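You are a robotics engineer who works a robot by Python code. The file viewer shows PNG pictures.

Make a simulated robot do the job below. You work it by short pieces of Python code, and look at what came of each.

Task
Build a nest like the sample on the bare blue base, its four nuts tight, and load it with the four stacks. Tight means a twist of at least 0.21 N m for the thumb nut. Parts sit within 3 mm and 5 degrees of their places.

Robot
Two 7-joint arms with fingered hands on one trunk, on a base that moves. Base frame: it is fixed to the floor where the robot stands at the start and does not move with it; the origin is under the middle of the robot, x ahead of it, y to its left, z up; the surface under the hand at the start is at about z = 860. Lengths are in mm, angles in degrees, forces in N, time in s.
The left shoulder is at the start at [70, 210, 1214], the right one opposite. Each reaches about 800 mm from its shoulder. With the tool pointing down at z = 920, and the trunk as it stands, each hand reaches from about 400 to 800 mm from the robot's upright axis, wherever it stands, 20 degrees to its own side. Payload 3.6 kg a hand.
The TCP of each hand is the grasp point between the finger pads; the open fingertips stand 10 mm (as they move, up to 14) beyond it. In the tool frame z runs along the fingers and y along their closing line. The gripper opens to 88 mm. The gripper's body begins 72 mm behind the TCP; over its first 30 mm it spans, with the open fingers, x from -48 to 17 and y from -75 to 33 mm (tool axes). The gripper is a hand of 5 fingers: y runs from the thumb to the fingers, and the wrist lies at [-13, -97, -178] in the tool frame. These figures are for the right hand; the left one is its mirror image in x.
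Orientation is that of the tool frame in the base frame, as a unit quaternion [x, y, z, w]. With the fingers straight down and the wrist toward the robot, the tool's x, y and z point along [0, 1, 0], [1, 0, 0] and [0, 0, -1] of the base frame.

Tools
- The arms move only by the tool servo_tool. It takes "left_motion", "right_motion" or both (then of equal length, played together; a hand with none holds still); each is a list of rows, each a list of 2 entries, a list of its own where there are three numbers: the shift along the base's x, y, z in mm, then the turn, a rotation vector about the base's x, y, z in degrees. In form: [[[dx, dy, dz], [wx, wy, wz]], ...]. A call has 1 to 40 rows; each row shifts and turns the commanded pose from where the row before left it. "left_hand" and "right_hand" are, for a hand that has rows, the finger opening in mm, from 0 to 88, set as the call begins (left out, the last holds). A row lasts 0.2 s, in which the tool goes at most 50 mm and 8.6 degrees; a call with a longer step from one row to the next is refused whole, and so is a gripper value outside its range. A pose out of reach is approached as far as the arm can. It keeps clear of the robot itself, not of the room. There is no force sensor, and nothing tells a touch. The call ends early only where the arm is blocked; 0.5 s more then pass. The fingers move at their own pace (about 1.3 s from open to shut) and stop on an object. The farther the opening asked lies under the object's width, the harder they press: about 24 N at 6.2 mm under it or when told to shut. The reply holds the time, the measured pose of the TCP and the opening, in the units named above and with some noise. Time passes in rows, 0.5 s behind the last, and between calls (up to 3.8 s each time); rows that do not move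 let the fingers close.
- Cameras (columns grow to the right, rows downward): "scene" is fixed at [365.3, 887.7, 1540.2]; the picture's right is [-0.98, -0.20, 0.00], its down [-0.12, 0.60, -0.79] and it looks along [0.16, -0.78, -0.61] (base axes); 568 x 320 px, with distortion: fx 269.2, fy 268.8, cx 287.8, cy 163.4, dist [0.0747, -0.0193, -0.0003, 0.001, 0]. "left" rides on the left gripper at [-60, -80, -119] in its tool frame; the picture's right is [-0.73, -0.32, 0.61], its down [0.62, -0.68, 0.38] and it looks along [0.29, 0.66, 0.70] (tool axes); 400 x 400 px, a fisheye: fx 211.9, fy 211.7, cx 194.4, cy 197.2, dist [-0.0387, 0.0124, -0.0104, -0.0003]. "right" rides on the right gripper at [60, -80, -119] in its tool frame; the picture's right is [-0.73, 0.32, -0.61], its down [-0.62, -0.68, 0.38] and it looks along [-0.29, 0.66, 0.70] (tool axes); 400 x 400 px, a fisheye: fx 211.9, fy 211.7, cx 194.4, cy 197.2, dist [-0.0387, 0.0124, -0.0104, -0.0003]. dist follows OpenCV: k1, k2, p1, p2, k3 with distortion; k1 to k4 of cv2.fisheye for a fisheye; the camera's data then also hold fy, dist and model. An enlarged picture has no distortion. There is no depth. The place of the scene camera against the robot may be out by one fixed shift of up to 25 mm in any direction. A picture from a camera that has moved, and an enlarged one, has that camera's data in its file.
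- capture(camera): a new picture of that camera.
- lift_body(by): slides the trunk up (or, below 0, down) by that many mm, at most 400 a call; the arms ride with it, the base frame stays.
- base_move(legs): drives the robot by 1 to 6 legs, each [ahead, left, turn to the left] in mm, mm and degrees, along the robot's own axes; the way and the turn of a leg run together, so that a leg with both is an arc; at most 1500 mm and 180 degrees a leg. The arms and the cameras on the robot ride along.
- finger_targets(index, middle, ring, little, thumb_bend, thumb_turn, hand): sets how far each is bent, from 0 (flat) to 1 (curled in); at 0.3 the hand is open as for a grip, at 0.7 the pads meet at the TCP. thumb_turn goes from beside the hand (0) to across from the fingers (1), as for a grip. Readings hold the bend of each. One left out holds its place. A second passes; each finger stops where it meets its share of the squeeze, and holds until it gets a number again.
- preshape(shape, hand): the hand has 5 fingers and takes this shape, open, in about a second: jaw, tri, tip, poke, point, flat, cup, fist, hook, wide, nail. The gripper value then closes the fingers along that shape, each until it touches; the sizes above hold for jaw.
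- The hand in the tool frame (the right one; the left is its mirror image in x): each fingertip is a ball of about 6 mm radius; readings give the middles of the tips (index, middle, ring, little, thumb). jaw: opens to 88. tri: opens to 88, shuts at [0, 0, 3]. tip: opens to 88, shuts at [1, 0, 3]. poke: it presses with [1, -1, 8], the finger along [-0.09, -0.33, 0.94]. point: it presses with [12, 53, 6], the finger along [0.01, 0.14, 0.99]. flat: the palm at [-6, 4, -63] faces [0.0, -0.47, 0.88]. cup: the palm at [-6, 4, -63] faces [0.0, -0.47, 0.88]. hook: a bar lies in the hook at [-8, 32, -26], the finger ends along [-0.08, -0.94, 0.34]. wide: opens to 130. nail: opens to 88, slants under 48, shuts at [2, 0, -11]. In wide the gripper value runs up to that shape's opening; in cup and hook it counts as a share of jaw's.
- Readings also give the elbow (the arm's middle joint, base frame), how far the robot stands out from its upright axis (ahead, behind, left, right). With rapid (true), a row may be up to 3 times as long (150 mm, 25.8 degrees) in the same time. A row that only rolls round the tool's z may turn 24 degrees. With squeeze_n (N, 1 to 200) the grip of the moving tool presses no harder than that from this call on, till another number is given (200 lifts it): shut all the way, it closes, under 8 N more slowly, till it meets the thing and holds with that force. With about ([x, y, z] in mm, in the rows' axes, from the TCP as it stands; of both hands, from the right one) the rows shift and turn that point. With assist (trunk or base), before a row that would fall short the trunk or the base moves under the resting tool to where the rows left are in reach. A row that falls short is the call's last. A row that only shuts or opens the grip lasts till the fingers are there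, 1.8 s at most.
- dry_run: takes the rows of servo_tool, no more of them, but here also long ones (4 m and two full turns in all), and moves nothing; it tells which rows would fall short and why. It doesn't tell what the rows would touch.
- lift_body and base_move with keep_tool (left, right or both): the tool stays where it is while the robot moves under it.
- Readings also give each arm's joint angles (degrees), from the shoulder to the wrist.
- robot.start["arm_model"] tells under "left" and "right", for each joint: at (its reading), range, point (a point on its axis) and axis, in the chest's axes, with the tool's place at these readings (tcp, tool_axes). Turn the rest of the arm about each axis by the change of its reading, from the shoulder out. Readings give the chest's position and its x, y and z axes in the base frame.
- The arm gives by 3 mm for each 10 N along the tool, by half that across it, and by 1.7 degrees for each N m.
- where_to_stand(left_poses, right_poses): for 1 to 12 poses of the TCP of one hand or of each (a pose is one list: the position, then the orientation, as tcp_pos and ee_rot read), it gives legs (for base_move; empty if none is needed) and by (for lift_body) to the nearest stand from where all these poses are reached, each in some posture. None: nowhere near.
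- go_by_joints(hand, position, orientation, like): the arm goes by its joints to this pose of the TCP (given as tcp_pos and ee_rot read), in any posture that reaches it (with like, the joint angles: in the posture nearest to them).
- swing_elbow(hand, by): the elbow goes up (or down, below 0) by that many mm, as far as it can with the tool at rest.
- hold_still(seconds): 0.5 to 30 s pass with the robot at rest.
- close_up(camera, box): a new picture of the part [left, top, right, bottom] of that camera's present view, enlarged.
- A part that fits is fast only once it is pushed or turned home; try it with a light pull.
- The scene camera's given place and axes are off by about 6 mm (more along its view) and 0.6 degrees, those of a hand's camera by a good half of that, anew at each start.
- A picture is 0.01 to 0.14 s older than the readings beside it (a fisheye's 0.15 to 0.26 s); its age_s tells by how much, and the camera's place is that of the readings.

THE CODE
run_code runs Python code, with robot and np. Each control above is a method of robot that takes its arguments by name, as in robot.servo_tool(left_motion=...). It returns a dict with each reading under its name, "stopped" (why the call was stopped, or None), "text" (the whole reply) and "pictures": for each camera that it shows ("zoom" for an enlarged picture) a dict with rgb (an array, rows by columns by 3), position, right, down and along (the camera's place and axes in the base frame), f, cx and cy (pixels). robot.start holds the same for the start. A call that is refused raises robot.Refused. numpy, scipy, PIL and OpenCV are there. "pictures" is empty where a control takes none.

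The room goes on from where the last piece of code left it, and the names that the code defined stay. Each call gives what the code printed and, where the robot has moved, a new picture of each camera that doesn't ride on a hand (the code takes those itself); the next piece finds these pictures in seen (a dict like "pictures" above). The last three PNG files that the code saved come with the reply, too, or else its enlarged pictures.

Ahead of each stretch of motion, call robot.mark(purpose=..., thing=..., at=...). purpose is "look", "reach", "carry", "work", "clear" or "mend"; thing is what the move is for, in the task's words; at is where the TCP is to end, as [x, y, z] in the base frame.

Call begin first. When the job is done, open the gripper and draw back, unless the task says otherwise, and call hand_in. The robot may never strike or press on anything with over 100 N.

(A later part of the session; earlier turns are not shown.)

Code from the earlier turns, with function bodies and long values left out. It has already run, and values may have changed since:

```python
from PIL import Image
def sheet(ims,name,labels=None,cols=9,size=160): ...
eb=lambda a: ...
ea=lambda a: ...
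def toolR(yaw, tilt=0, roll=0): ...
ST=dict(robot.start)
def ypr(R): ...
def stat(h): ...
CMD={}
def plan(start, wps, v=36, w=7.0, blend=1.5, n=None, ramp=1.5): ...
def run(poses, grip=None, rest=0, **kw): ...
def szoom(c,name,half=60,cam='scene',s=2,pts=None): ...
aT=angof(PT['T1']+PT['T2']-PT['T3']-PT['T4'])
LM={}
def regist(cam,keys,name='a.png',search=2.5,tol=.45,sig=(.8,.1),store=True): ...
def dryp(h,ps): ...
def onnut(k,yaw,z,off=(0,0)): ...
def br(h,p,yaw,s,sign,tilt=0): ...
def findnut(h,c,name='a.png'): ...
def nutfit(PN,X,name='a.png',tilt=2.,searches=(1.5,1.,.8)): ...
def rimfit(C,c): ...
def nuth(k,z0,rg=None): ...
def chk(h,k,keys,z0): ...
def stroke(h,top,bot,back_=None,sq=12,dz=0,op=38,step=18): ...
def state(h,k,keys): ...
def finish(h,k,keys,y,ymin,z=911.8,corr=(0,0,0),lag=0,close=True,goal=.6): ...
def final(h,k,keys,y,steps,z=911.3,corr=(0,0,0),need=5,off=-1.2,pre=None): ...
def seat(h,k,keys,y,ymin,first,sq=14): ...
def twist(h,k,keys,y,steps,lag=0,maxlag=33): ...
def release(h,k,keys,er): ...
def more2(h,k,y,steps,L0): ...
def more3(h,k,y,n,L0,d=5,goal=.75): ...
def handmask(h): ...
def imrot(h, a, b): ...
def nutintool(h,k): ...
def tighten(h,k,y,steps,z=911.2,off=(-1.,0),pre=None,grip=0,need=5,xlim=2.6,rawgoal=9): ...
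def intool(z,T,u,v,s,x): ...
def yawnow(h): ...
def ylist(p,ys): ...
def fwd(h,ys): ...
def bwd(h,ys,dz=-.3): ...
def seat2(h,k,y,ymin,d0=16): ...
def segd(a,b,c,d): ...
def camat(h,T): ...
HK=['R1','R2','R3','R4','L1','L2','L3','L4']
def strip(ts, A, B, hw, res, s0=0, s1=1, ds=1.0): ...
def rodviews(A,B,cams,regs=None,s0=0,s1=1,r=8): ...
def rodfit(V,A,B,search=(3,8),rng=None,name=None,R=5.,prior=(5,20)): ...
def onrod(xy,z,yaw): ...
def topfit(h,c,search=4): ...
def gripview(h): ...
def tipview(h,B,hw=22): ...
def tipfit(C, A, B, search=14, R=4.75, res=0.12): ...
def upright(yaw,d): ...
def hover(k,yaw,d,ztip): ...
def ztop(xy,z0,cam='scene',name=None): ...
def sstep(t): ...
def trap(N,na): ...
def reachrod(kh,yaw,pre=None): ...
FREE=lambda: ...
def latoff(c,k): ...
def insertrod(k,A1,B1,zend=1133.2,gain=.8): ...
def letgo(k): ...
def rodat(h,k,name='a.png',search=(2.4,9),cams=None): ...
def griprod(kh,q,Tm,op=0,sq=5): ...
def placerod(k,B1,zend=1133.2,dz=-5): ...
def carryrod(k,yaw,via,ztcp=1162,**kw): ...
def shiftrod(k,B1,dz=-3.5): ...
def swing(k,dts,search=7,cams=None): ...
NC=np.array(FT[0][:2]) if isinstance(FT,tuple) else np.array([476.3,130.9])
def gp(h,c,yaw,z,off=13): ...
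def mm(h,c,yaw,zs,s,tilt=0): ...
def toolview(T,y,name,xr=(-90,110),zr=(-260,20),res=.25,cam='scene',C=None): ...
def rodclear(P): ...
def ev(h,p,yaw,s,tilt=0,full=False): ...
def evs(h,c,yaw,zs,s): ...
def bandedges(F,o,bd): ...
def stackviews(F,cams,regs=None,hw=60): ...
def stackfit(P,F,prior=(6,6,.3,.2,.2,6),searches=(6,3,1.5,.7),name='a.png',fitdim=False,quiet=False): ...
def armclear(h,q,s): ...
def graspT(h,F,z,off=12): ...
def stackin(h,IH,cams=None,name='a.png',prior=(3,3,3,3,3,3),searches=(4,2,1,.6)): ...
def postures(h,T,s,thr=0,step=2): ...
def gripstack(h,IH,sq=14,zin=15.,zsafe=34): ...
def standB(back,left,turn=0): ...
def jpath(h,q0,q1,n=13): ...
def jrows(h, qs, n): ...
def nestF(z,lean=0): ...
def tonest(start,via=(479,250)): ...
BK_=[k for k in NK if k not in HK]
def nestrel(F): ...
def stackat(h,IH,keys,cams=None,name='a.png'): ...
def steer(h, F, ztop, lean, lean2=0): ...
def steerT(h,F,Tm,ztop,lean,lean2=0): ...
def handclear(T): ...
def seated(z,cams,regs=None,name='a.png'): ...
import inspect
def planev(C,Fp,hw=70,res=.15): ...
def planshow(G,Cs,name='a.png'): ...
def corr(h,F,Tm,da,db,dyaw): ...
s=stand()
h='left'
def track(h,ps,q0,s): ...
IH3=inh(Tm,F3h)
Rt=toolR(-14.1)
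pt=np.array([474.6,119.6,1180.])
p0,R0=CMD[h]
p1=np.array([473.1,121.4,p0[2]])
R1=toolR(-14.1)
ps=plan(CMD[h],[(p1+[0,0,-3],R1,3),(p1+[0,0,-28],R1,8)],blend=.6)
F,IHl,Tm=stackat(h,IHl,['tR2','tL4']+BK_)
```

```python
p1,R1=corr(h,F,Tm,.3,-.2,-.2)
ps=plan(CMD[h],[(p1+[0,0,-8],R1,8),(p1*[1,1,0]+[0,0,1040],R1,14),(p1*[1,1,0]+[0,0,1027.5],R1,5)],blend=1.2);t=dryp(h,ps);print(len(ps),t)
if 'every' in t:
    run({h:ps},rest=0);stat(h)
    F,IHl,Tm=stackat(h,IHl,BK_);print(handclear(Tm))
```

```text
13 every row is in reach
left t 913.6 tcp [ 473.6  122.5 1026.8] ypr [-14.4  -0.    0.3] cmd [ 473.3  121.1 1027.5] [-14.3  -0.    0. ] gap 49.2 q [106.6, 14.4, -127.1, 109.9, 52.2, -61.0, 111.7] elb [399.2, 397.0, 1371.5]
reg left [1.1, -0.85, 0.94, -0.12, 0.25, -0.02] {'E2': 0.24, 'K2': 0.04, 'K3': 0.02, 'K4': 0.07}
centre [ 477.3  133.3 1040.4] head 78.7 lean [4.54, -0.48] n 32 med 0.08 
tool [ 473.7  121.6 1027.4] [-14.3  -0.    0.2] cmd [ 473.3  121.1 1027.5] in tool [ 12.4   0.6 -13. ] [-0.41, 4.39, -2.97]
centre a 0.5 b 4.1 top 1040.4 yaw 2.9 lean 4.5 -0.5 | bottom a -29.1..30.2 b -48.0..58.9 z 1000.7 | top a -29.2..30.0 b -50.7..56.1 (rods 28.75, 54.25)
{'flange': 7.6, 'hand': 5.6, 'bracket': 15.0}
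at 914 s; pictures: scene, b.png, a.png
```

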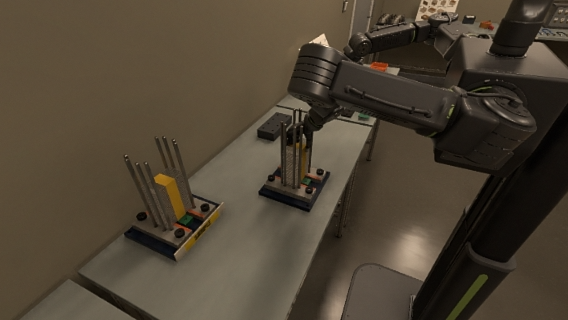

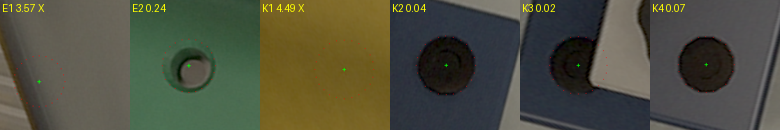

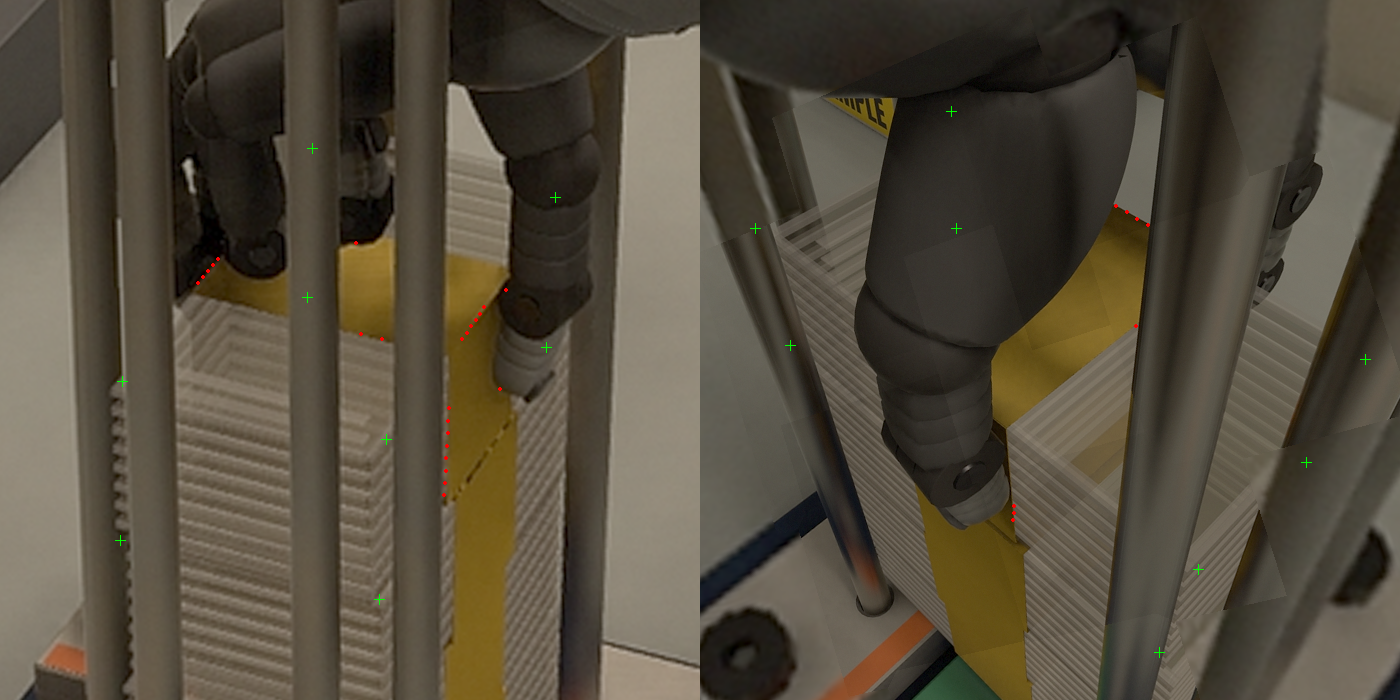

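```python
rg=regist(h,['E2','K2','K3','K4'],name=None,sig=(3,.4),tol=.7,store=False,search=4)
G=nestF(1041.3,0);G=(G[0]+np.r_[.7*np.array(ea(aT))[:2]+1.5*np.array(eb(aT))[:2],0],G[1])
P=stackviews(G,['scene',h],{h:rg},hw=70);F,_=stackfit(P,G,(2,2,2,1,1,1),(1.5,1,.6),name='a.png');nestrel(F)
```

```text
reg left [1.12, -0.84, 0.96, -0.12, 0.25, -0.01] {'E2': 0.24, 'K2': 0.05, 'K3': 0.01, 'K4': 0.07}
centre [ 476.6  132.9 1041.3] head 75.2 lean [-0.89, -0.26] n 42 med 0.05 
centre a -0.1 b 1.7 top 1041.3 yaw -0.6 lean -0.9 -0.3 | bottom a -27.5..27.5 b -51.1..54.0 z 1004.8 | top a -27.6..27.4 b -50.6..54.5 (rods 28.75, 54.25)
at 914 s; pictures: a.png
```

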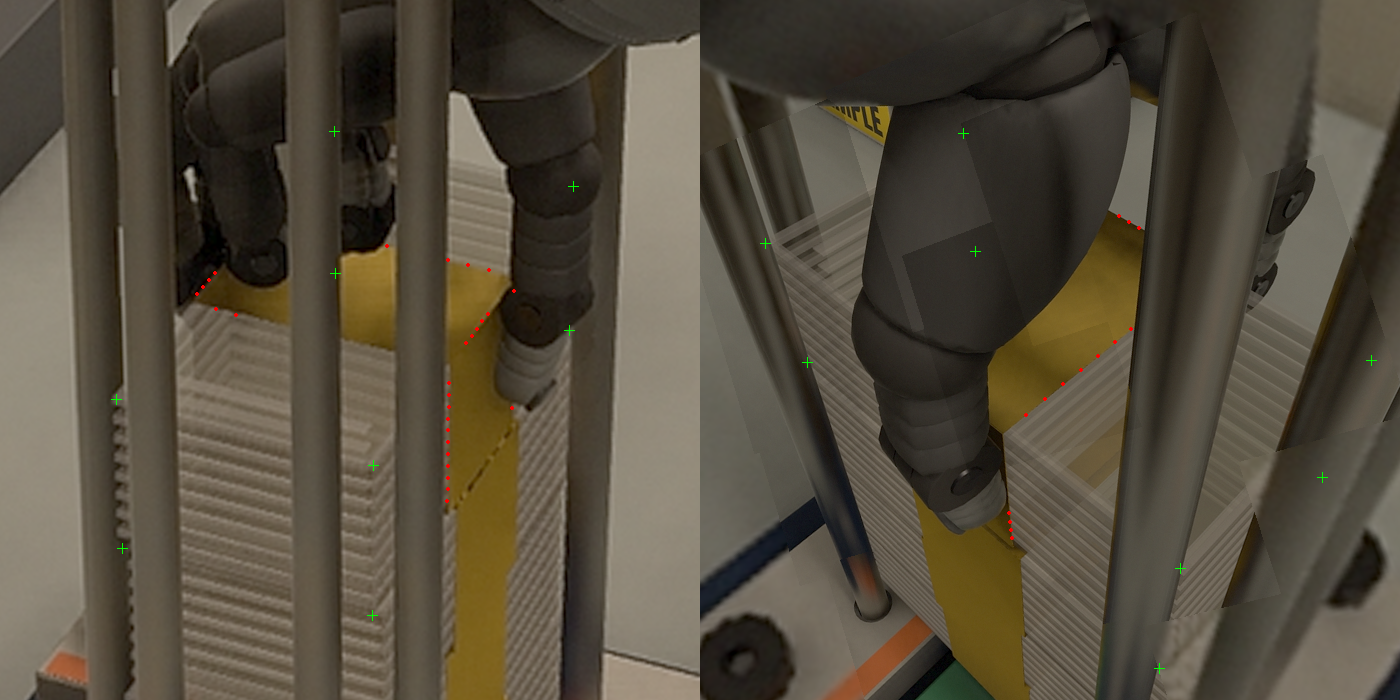

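```python
p0,R0=CMD[h];p1=p0+np.r_[-1.2*np.array(eb(aT))[:2],-1.]
run({h:[(p1,R0)]},rest=0)
robot.mark(purpose='clear',thing='fourth stack',at=[480.,400.,1130.])
run({h:[CMD[h]]*3},{h:76});stat(h)
G=nestF(1041,0);P=stackviews(G,['scene'],hw=70);F,_=stackfit(P,G,(2,2,1,1,1,1),(2,1,.6),name='a.png');nestrel(F)
```

```text
left t 915.7 tcp [ 474.5  120.7 1025.1] ypr [-14.4  -0.    0.3] cmd [ 473.   120.  1026.5] [-14.3  -0.    0. ] gap 76.7 q [106.4, 14.2, -127.0, 109.7, 52.1, -61.1, 111.7] elb [401.2, 393.9, 1368.1]
centre [ 476.5  131.2 1040.6] head 74.7 lean [0.24, -0.14] n 37 med 0.06 
centre a 0.2 b 0.5 top 1040.6 yaw -1.0 lean 0.2 -0.1 | bottom a -27.7..28.2 b -52.2..53.3 z 1004.8 | top a -27.8..28.1 b -52.4..53.2 (rods 28.75, 54.25)
at 916 s; pictures: scene, a.png
```

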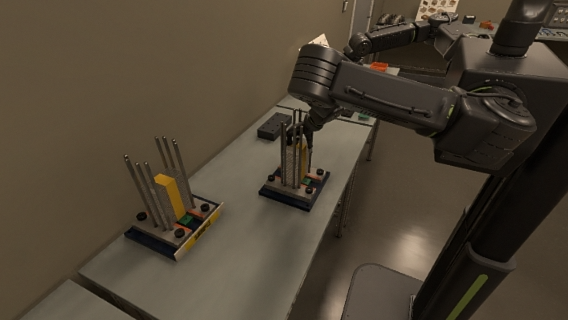

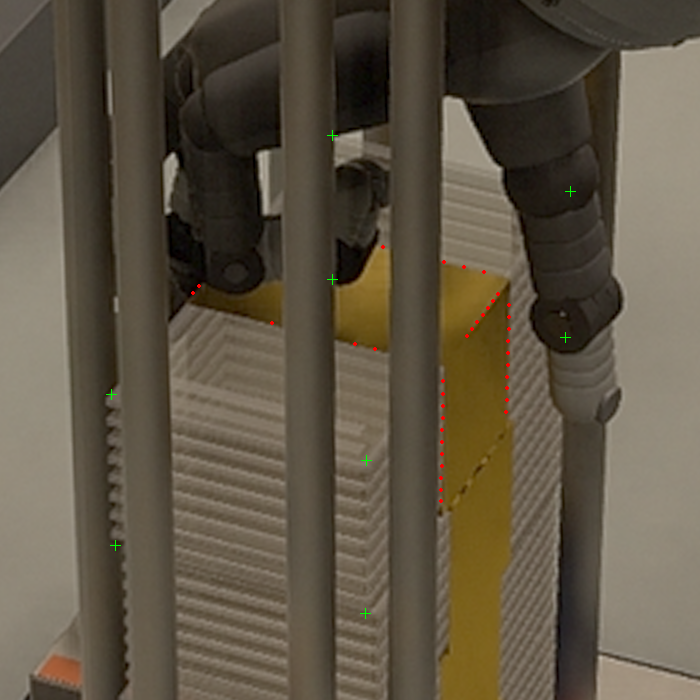

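```python
p0,R0=CMD[h];pe=np.array([370,400,1090.])
ps=plan(CMD[h],[(p0+[0,0,20],R0,10),(p0*[1,1,0]+[0,0,1188],R0,22),(np.array([430,290,1185.]),toolR(-10),30),(pe,toolR(-5),30)],blend=1.3)
t=dryp(h,ps);print(len(ps),t)
tr=track(h,ps,ST['left_joint angles'],s);print(min(o[1] for o in tr),tr[-1][0].round(0),[int(o[0][5]) for o in tr])
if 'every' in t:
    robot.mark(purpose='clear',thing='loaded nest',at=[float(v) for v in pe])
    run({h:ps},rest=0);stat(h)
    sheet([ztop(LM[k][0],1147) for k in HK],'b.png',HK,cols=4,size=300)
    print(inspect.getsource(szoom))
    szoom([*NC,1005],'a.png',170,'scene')
```

```text
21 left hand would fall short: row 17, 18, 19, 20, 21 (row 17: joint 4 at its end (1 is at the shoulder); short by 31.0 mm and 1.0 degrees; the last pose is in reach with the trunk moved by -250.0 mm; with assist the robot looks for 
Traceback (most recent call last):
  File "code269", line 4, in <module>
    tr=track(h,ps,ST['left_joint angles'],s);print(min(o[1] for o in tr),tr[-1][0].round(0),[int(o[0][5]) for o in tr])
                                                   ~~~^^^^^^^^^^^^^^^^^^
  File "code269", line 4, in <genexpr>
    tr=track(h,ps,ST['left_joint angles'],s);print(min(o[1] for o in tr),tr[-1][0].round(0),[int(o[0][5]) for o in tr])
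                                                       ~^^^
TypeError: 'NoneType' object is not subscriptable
at 916 s; pictures: scene
```

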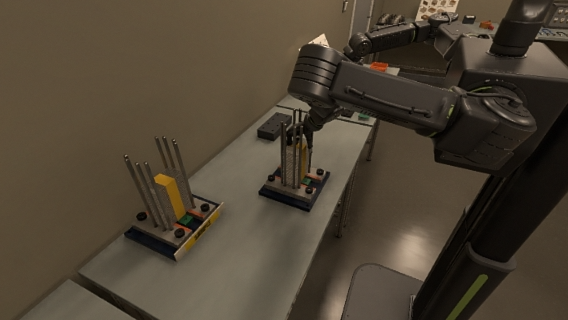

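```python
p0,R0=CMD[h];pe=np.array([450,480,990.])
ps=plan(CMD[h],[(p0+[0,0,20],R0,10),(p0*[1,1,0]+[0,0,1188],R0,22),(np.array([475,280,1180.]),toolR(-14),30),(pe,toolR(-12),32)],blend=1.3)
t=dryp(h,ps);print(len(ps),t)
tr=track(h,ps,ST['left_joint angles'],s);print(min(o[1] for o in tr),tr[-1][0].round(0),[int(o[0][5]) for o in tr],[np.round(p[0]).tolist() for p in ps[7:]])
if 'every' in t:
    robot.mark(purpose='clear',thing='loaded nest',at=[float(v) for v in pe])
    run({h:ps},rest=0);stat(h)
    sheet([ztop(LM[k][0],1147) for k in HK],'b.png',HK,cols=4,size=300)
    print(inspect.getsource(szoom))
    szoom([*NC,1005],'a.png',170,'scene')
```

```text
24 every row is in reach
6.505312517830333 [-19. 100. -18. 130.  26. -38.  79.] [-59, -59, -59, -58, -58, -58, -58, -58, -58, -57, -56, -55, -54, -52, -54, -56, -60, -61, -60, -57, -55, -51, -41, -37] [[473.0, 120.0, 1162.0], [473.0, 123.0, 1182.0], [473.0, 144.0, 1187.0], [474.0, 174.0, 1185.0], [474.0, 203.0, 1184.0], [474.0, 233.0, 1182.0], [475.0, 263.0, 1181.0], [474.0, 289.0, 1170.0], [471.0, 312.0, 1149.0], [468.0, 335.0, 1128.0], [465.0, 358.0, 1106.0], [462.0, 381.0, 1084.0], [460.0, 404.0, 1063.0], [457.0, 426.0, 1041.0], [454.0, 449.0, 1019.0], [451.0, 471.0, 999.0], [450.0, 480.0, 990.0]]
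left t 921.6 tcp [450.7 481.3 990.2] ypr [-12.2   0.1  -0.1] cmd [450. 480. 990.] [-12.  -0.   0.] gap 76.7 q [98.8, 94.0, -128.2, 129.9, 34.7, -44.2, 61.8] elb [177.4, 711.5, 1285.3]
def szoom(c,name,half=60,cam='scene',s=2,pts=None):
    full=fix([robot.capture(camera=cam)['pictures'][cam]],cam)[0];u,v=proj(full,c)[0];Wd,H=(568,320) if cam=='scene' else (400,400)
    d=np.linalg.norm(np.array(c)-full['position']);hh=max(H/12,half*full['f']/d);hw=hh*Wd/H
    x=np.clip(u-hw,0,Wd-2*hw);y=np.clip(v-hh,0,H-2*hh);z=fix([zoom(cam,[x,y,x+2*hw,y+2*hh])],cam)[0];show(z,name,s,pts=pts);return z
at 922 s; pictures: scene, b.png, a.png
```

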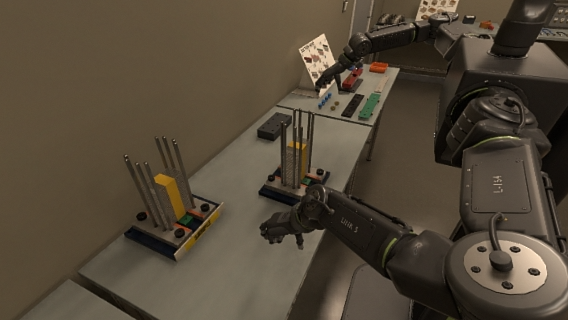

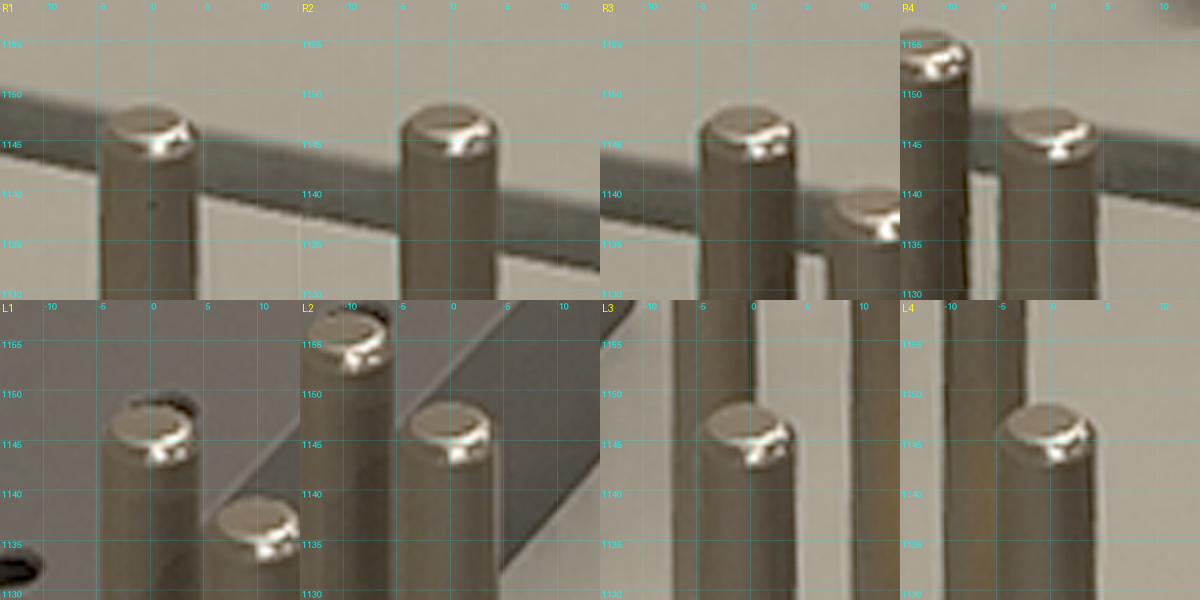

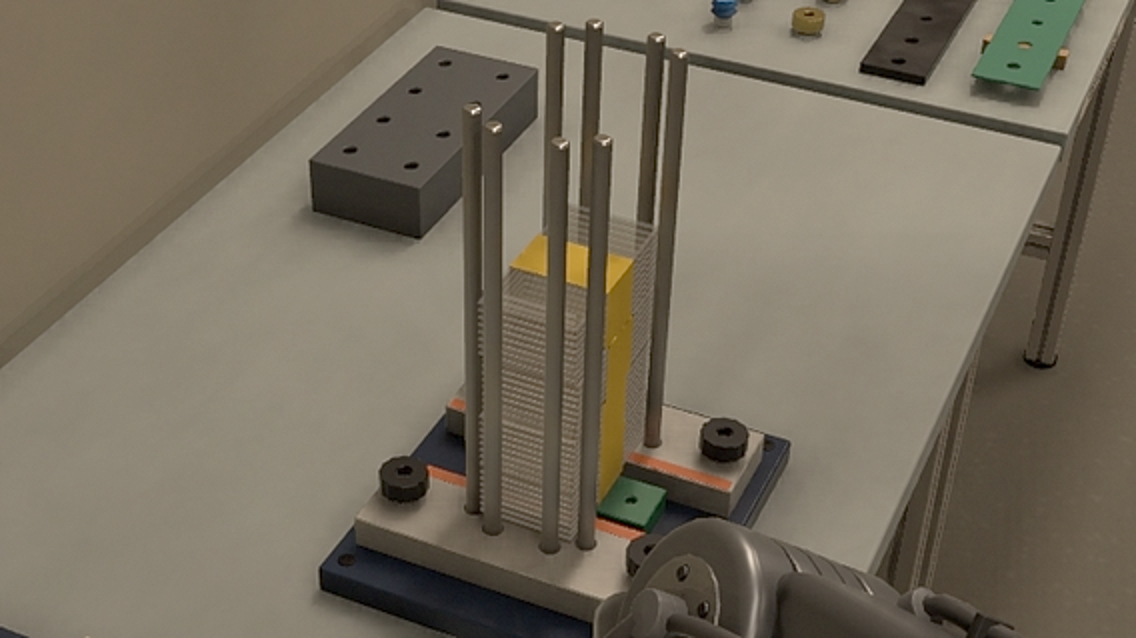

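```python
z1=szoom([819,385,1000],'a.png',170,'scene')
G=nestF(1040.7,0);P=stackviews(G,['scene'],hw=70);F,_=stackfit(P,G,(2,2,1,1,1,1),(2,1,.6),name=None);nestrel(F)
a=Image.fromarray(robot.start['pictures']['scene']['rgb']).resize((1136,640),Image.BICUBIC);b=Image.fromarray(robot.capture(camera='scene')['pictures']['scene']['rgb']).resize((1136,640),Image.BICUBIC)
M=Image.new('RGB',(1136,1280));M.paste(a,(0,0));M.paste(b,(0,640));M.save('b.png')
l=Image.fromarray(robot.capture(camera='left')['pictures']['left']['rgb']).resize((700,700),Image.BICUBIC);r=Image.fromarray(robot.capture(camera='right')['pictures']['right']['rgb']).resize((700,700),Image.BICUBIC)
M=Image.new('RGB',(1400,700));M.paste(l,(0,0));M.paste(r,(700,0));M.save('c.png')
stat('left');stat('right')
```

```text
centre [ 476.6  131.1 1040.4] head 74.7 lean [-0.18, -0.03] n 57 med 0.05 
centre a 0.2 b 0.3 top 1040.4 yaw -1.1 lean -0.2 -0.0 | bottom a -27.7..28.2 b -52.6..53.0 z 1004.7 | top a -27.8..28.2 b -52.5..53.1 (rods 28.75, 54.25)
left t 921.6 tcp [450.7 481.3 990.2] ypr [-12.2   0.1  -0.1] cmd [450. 480. 990.] [-12.  -0.   0.] gap 76.7 q [98.8, 94.0, -128.2, 129.9, 34.7, -44.2, 61.8] elb [177.4, 711.5, 1285.3]
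right t 921.6 tcp [ 399.6 -189.7 1103.2] ypr [10.   0.1  0.1] cmd [ 400. -190. 1100.] [10. -0.  0.] gap 76.8 q [111.2, 76.4, -118.2, 113.4, 81.1, -45.1, 17.3] elb [27.6, -299.0, 1325.2]
at 922 s; pictures: a.png, b.png, c.png
```

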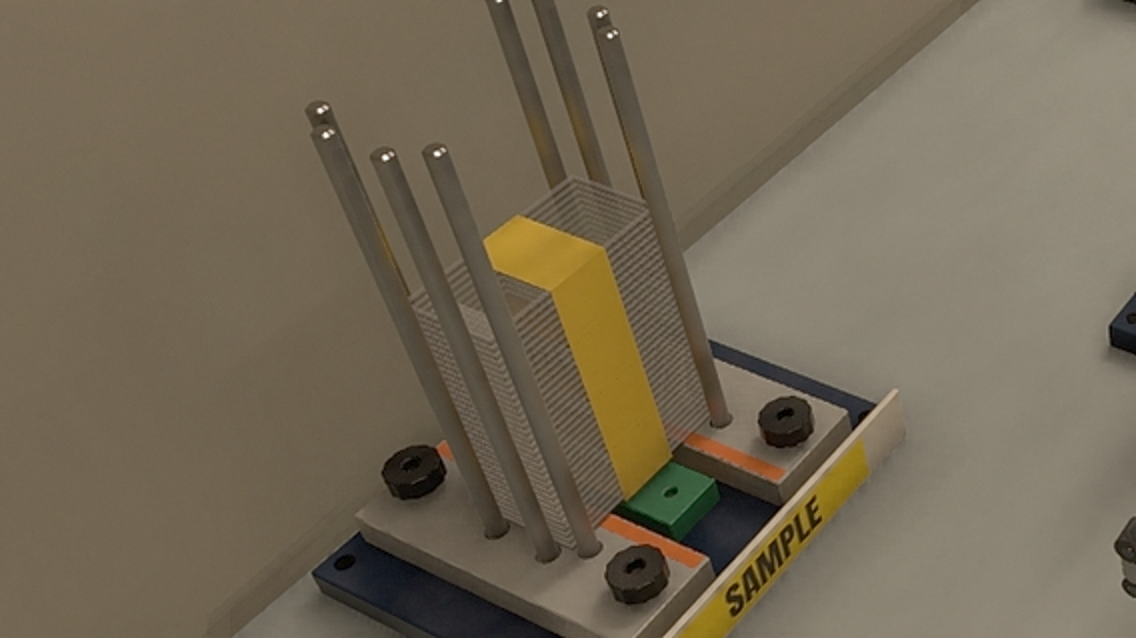

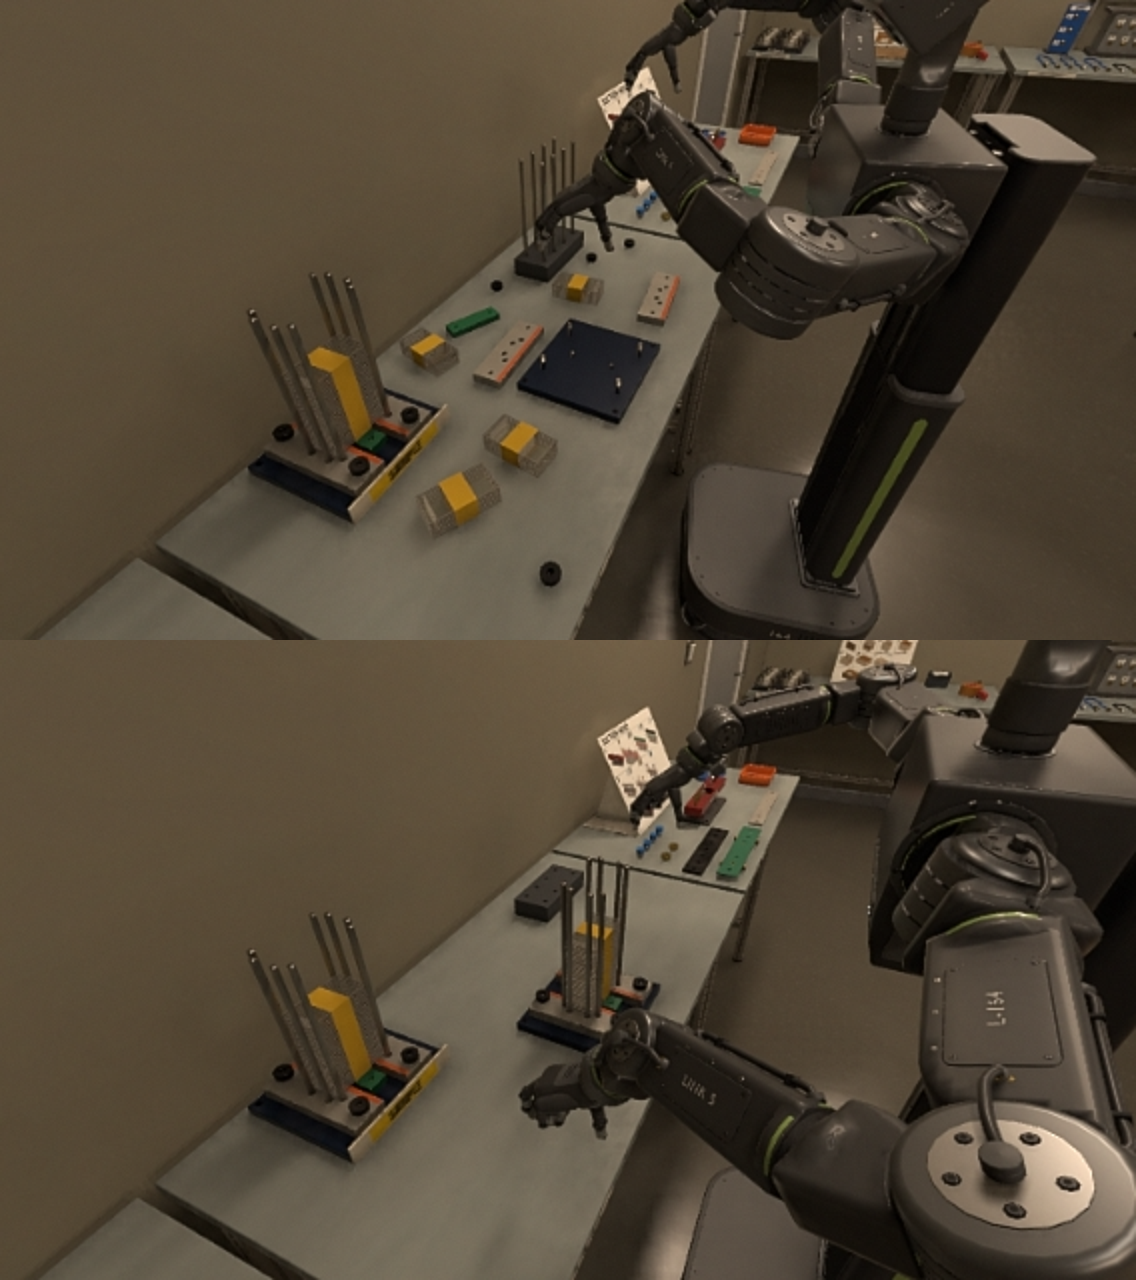

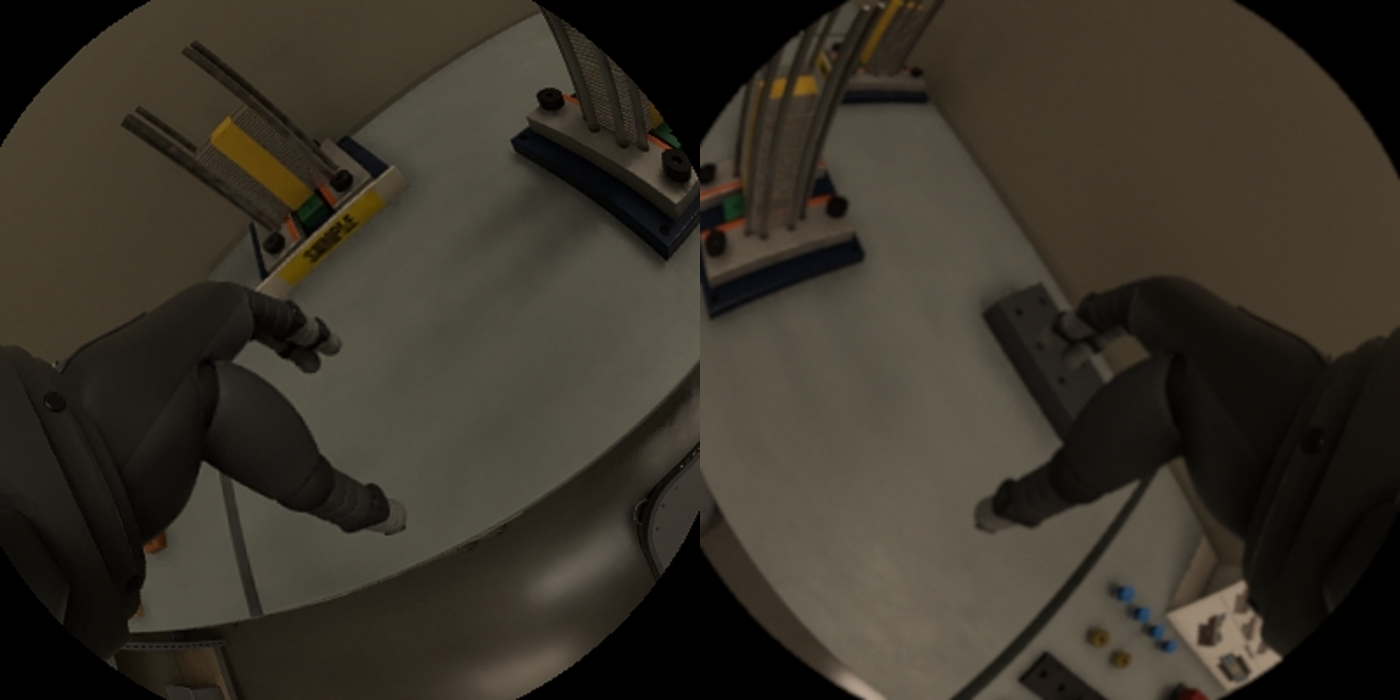

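Request:
hand_in()

```text
Handed in.
```

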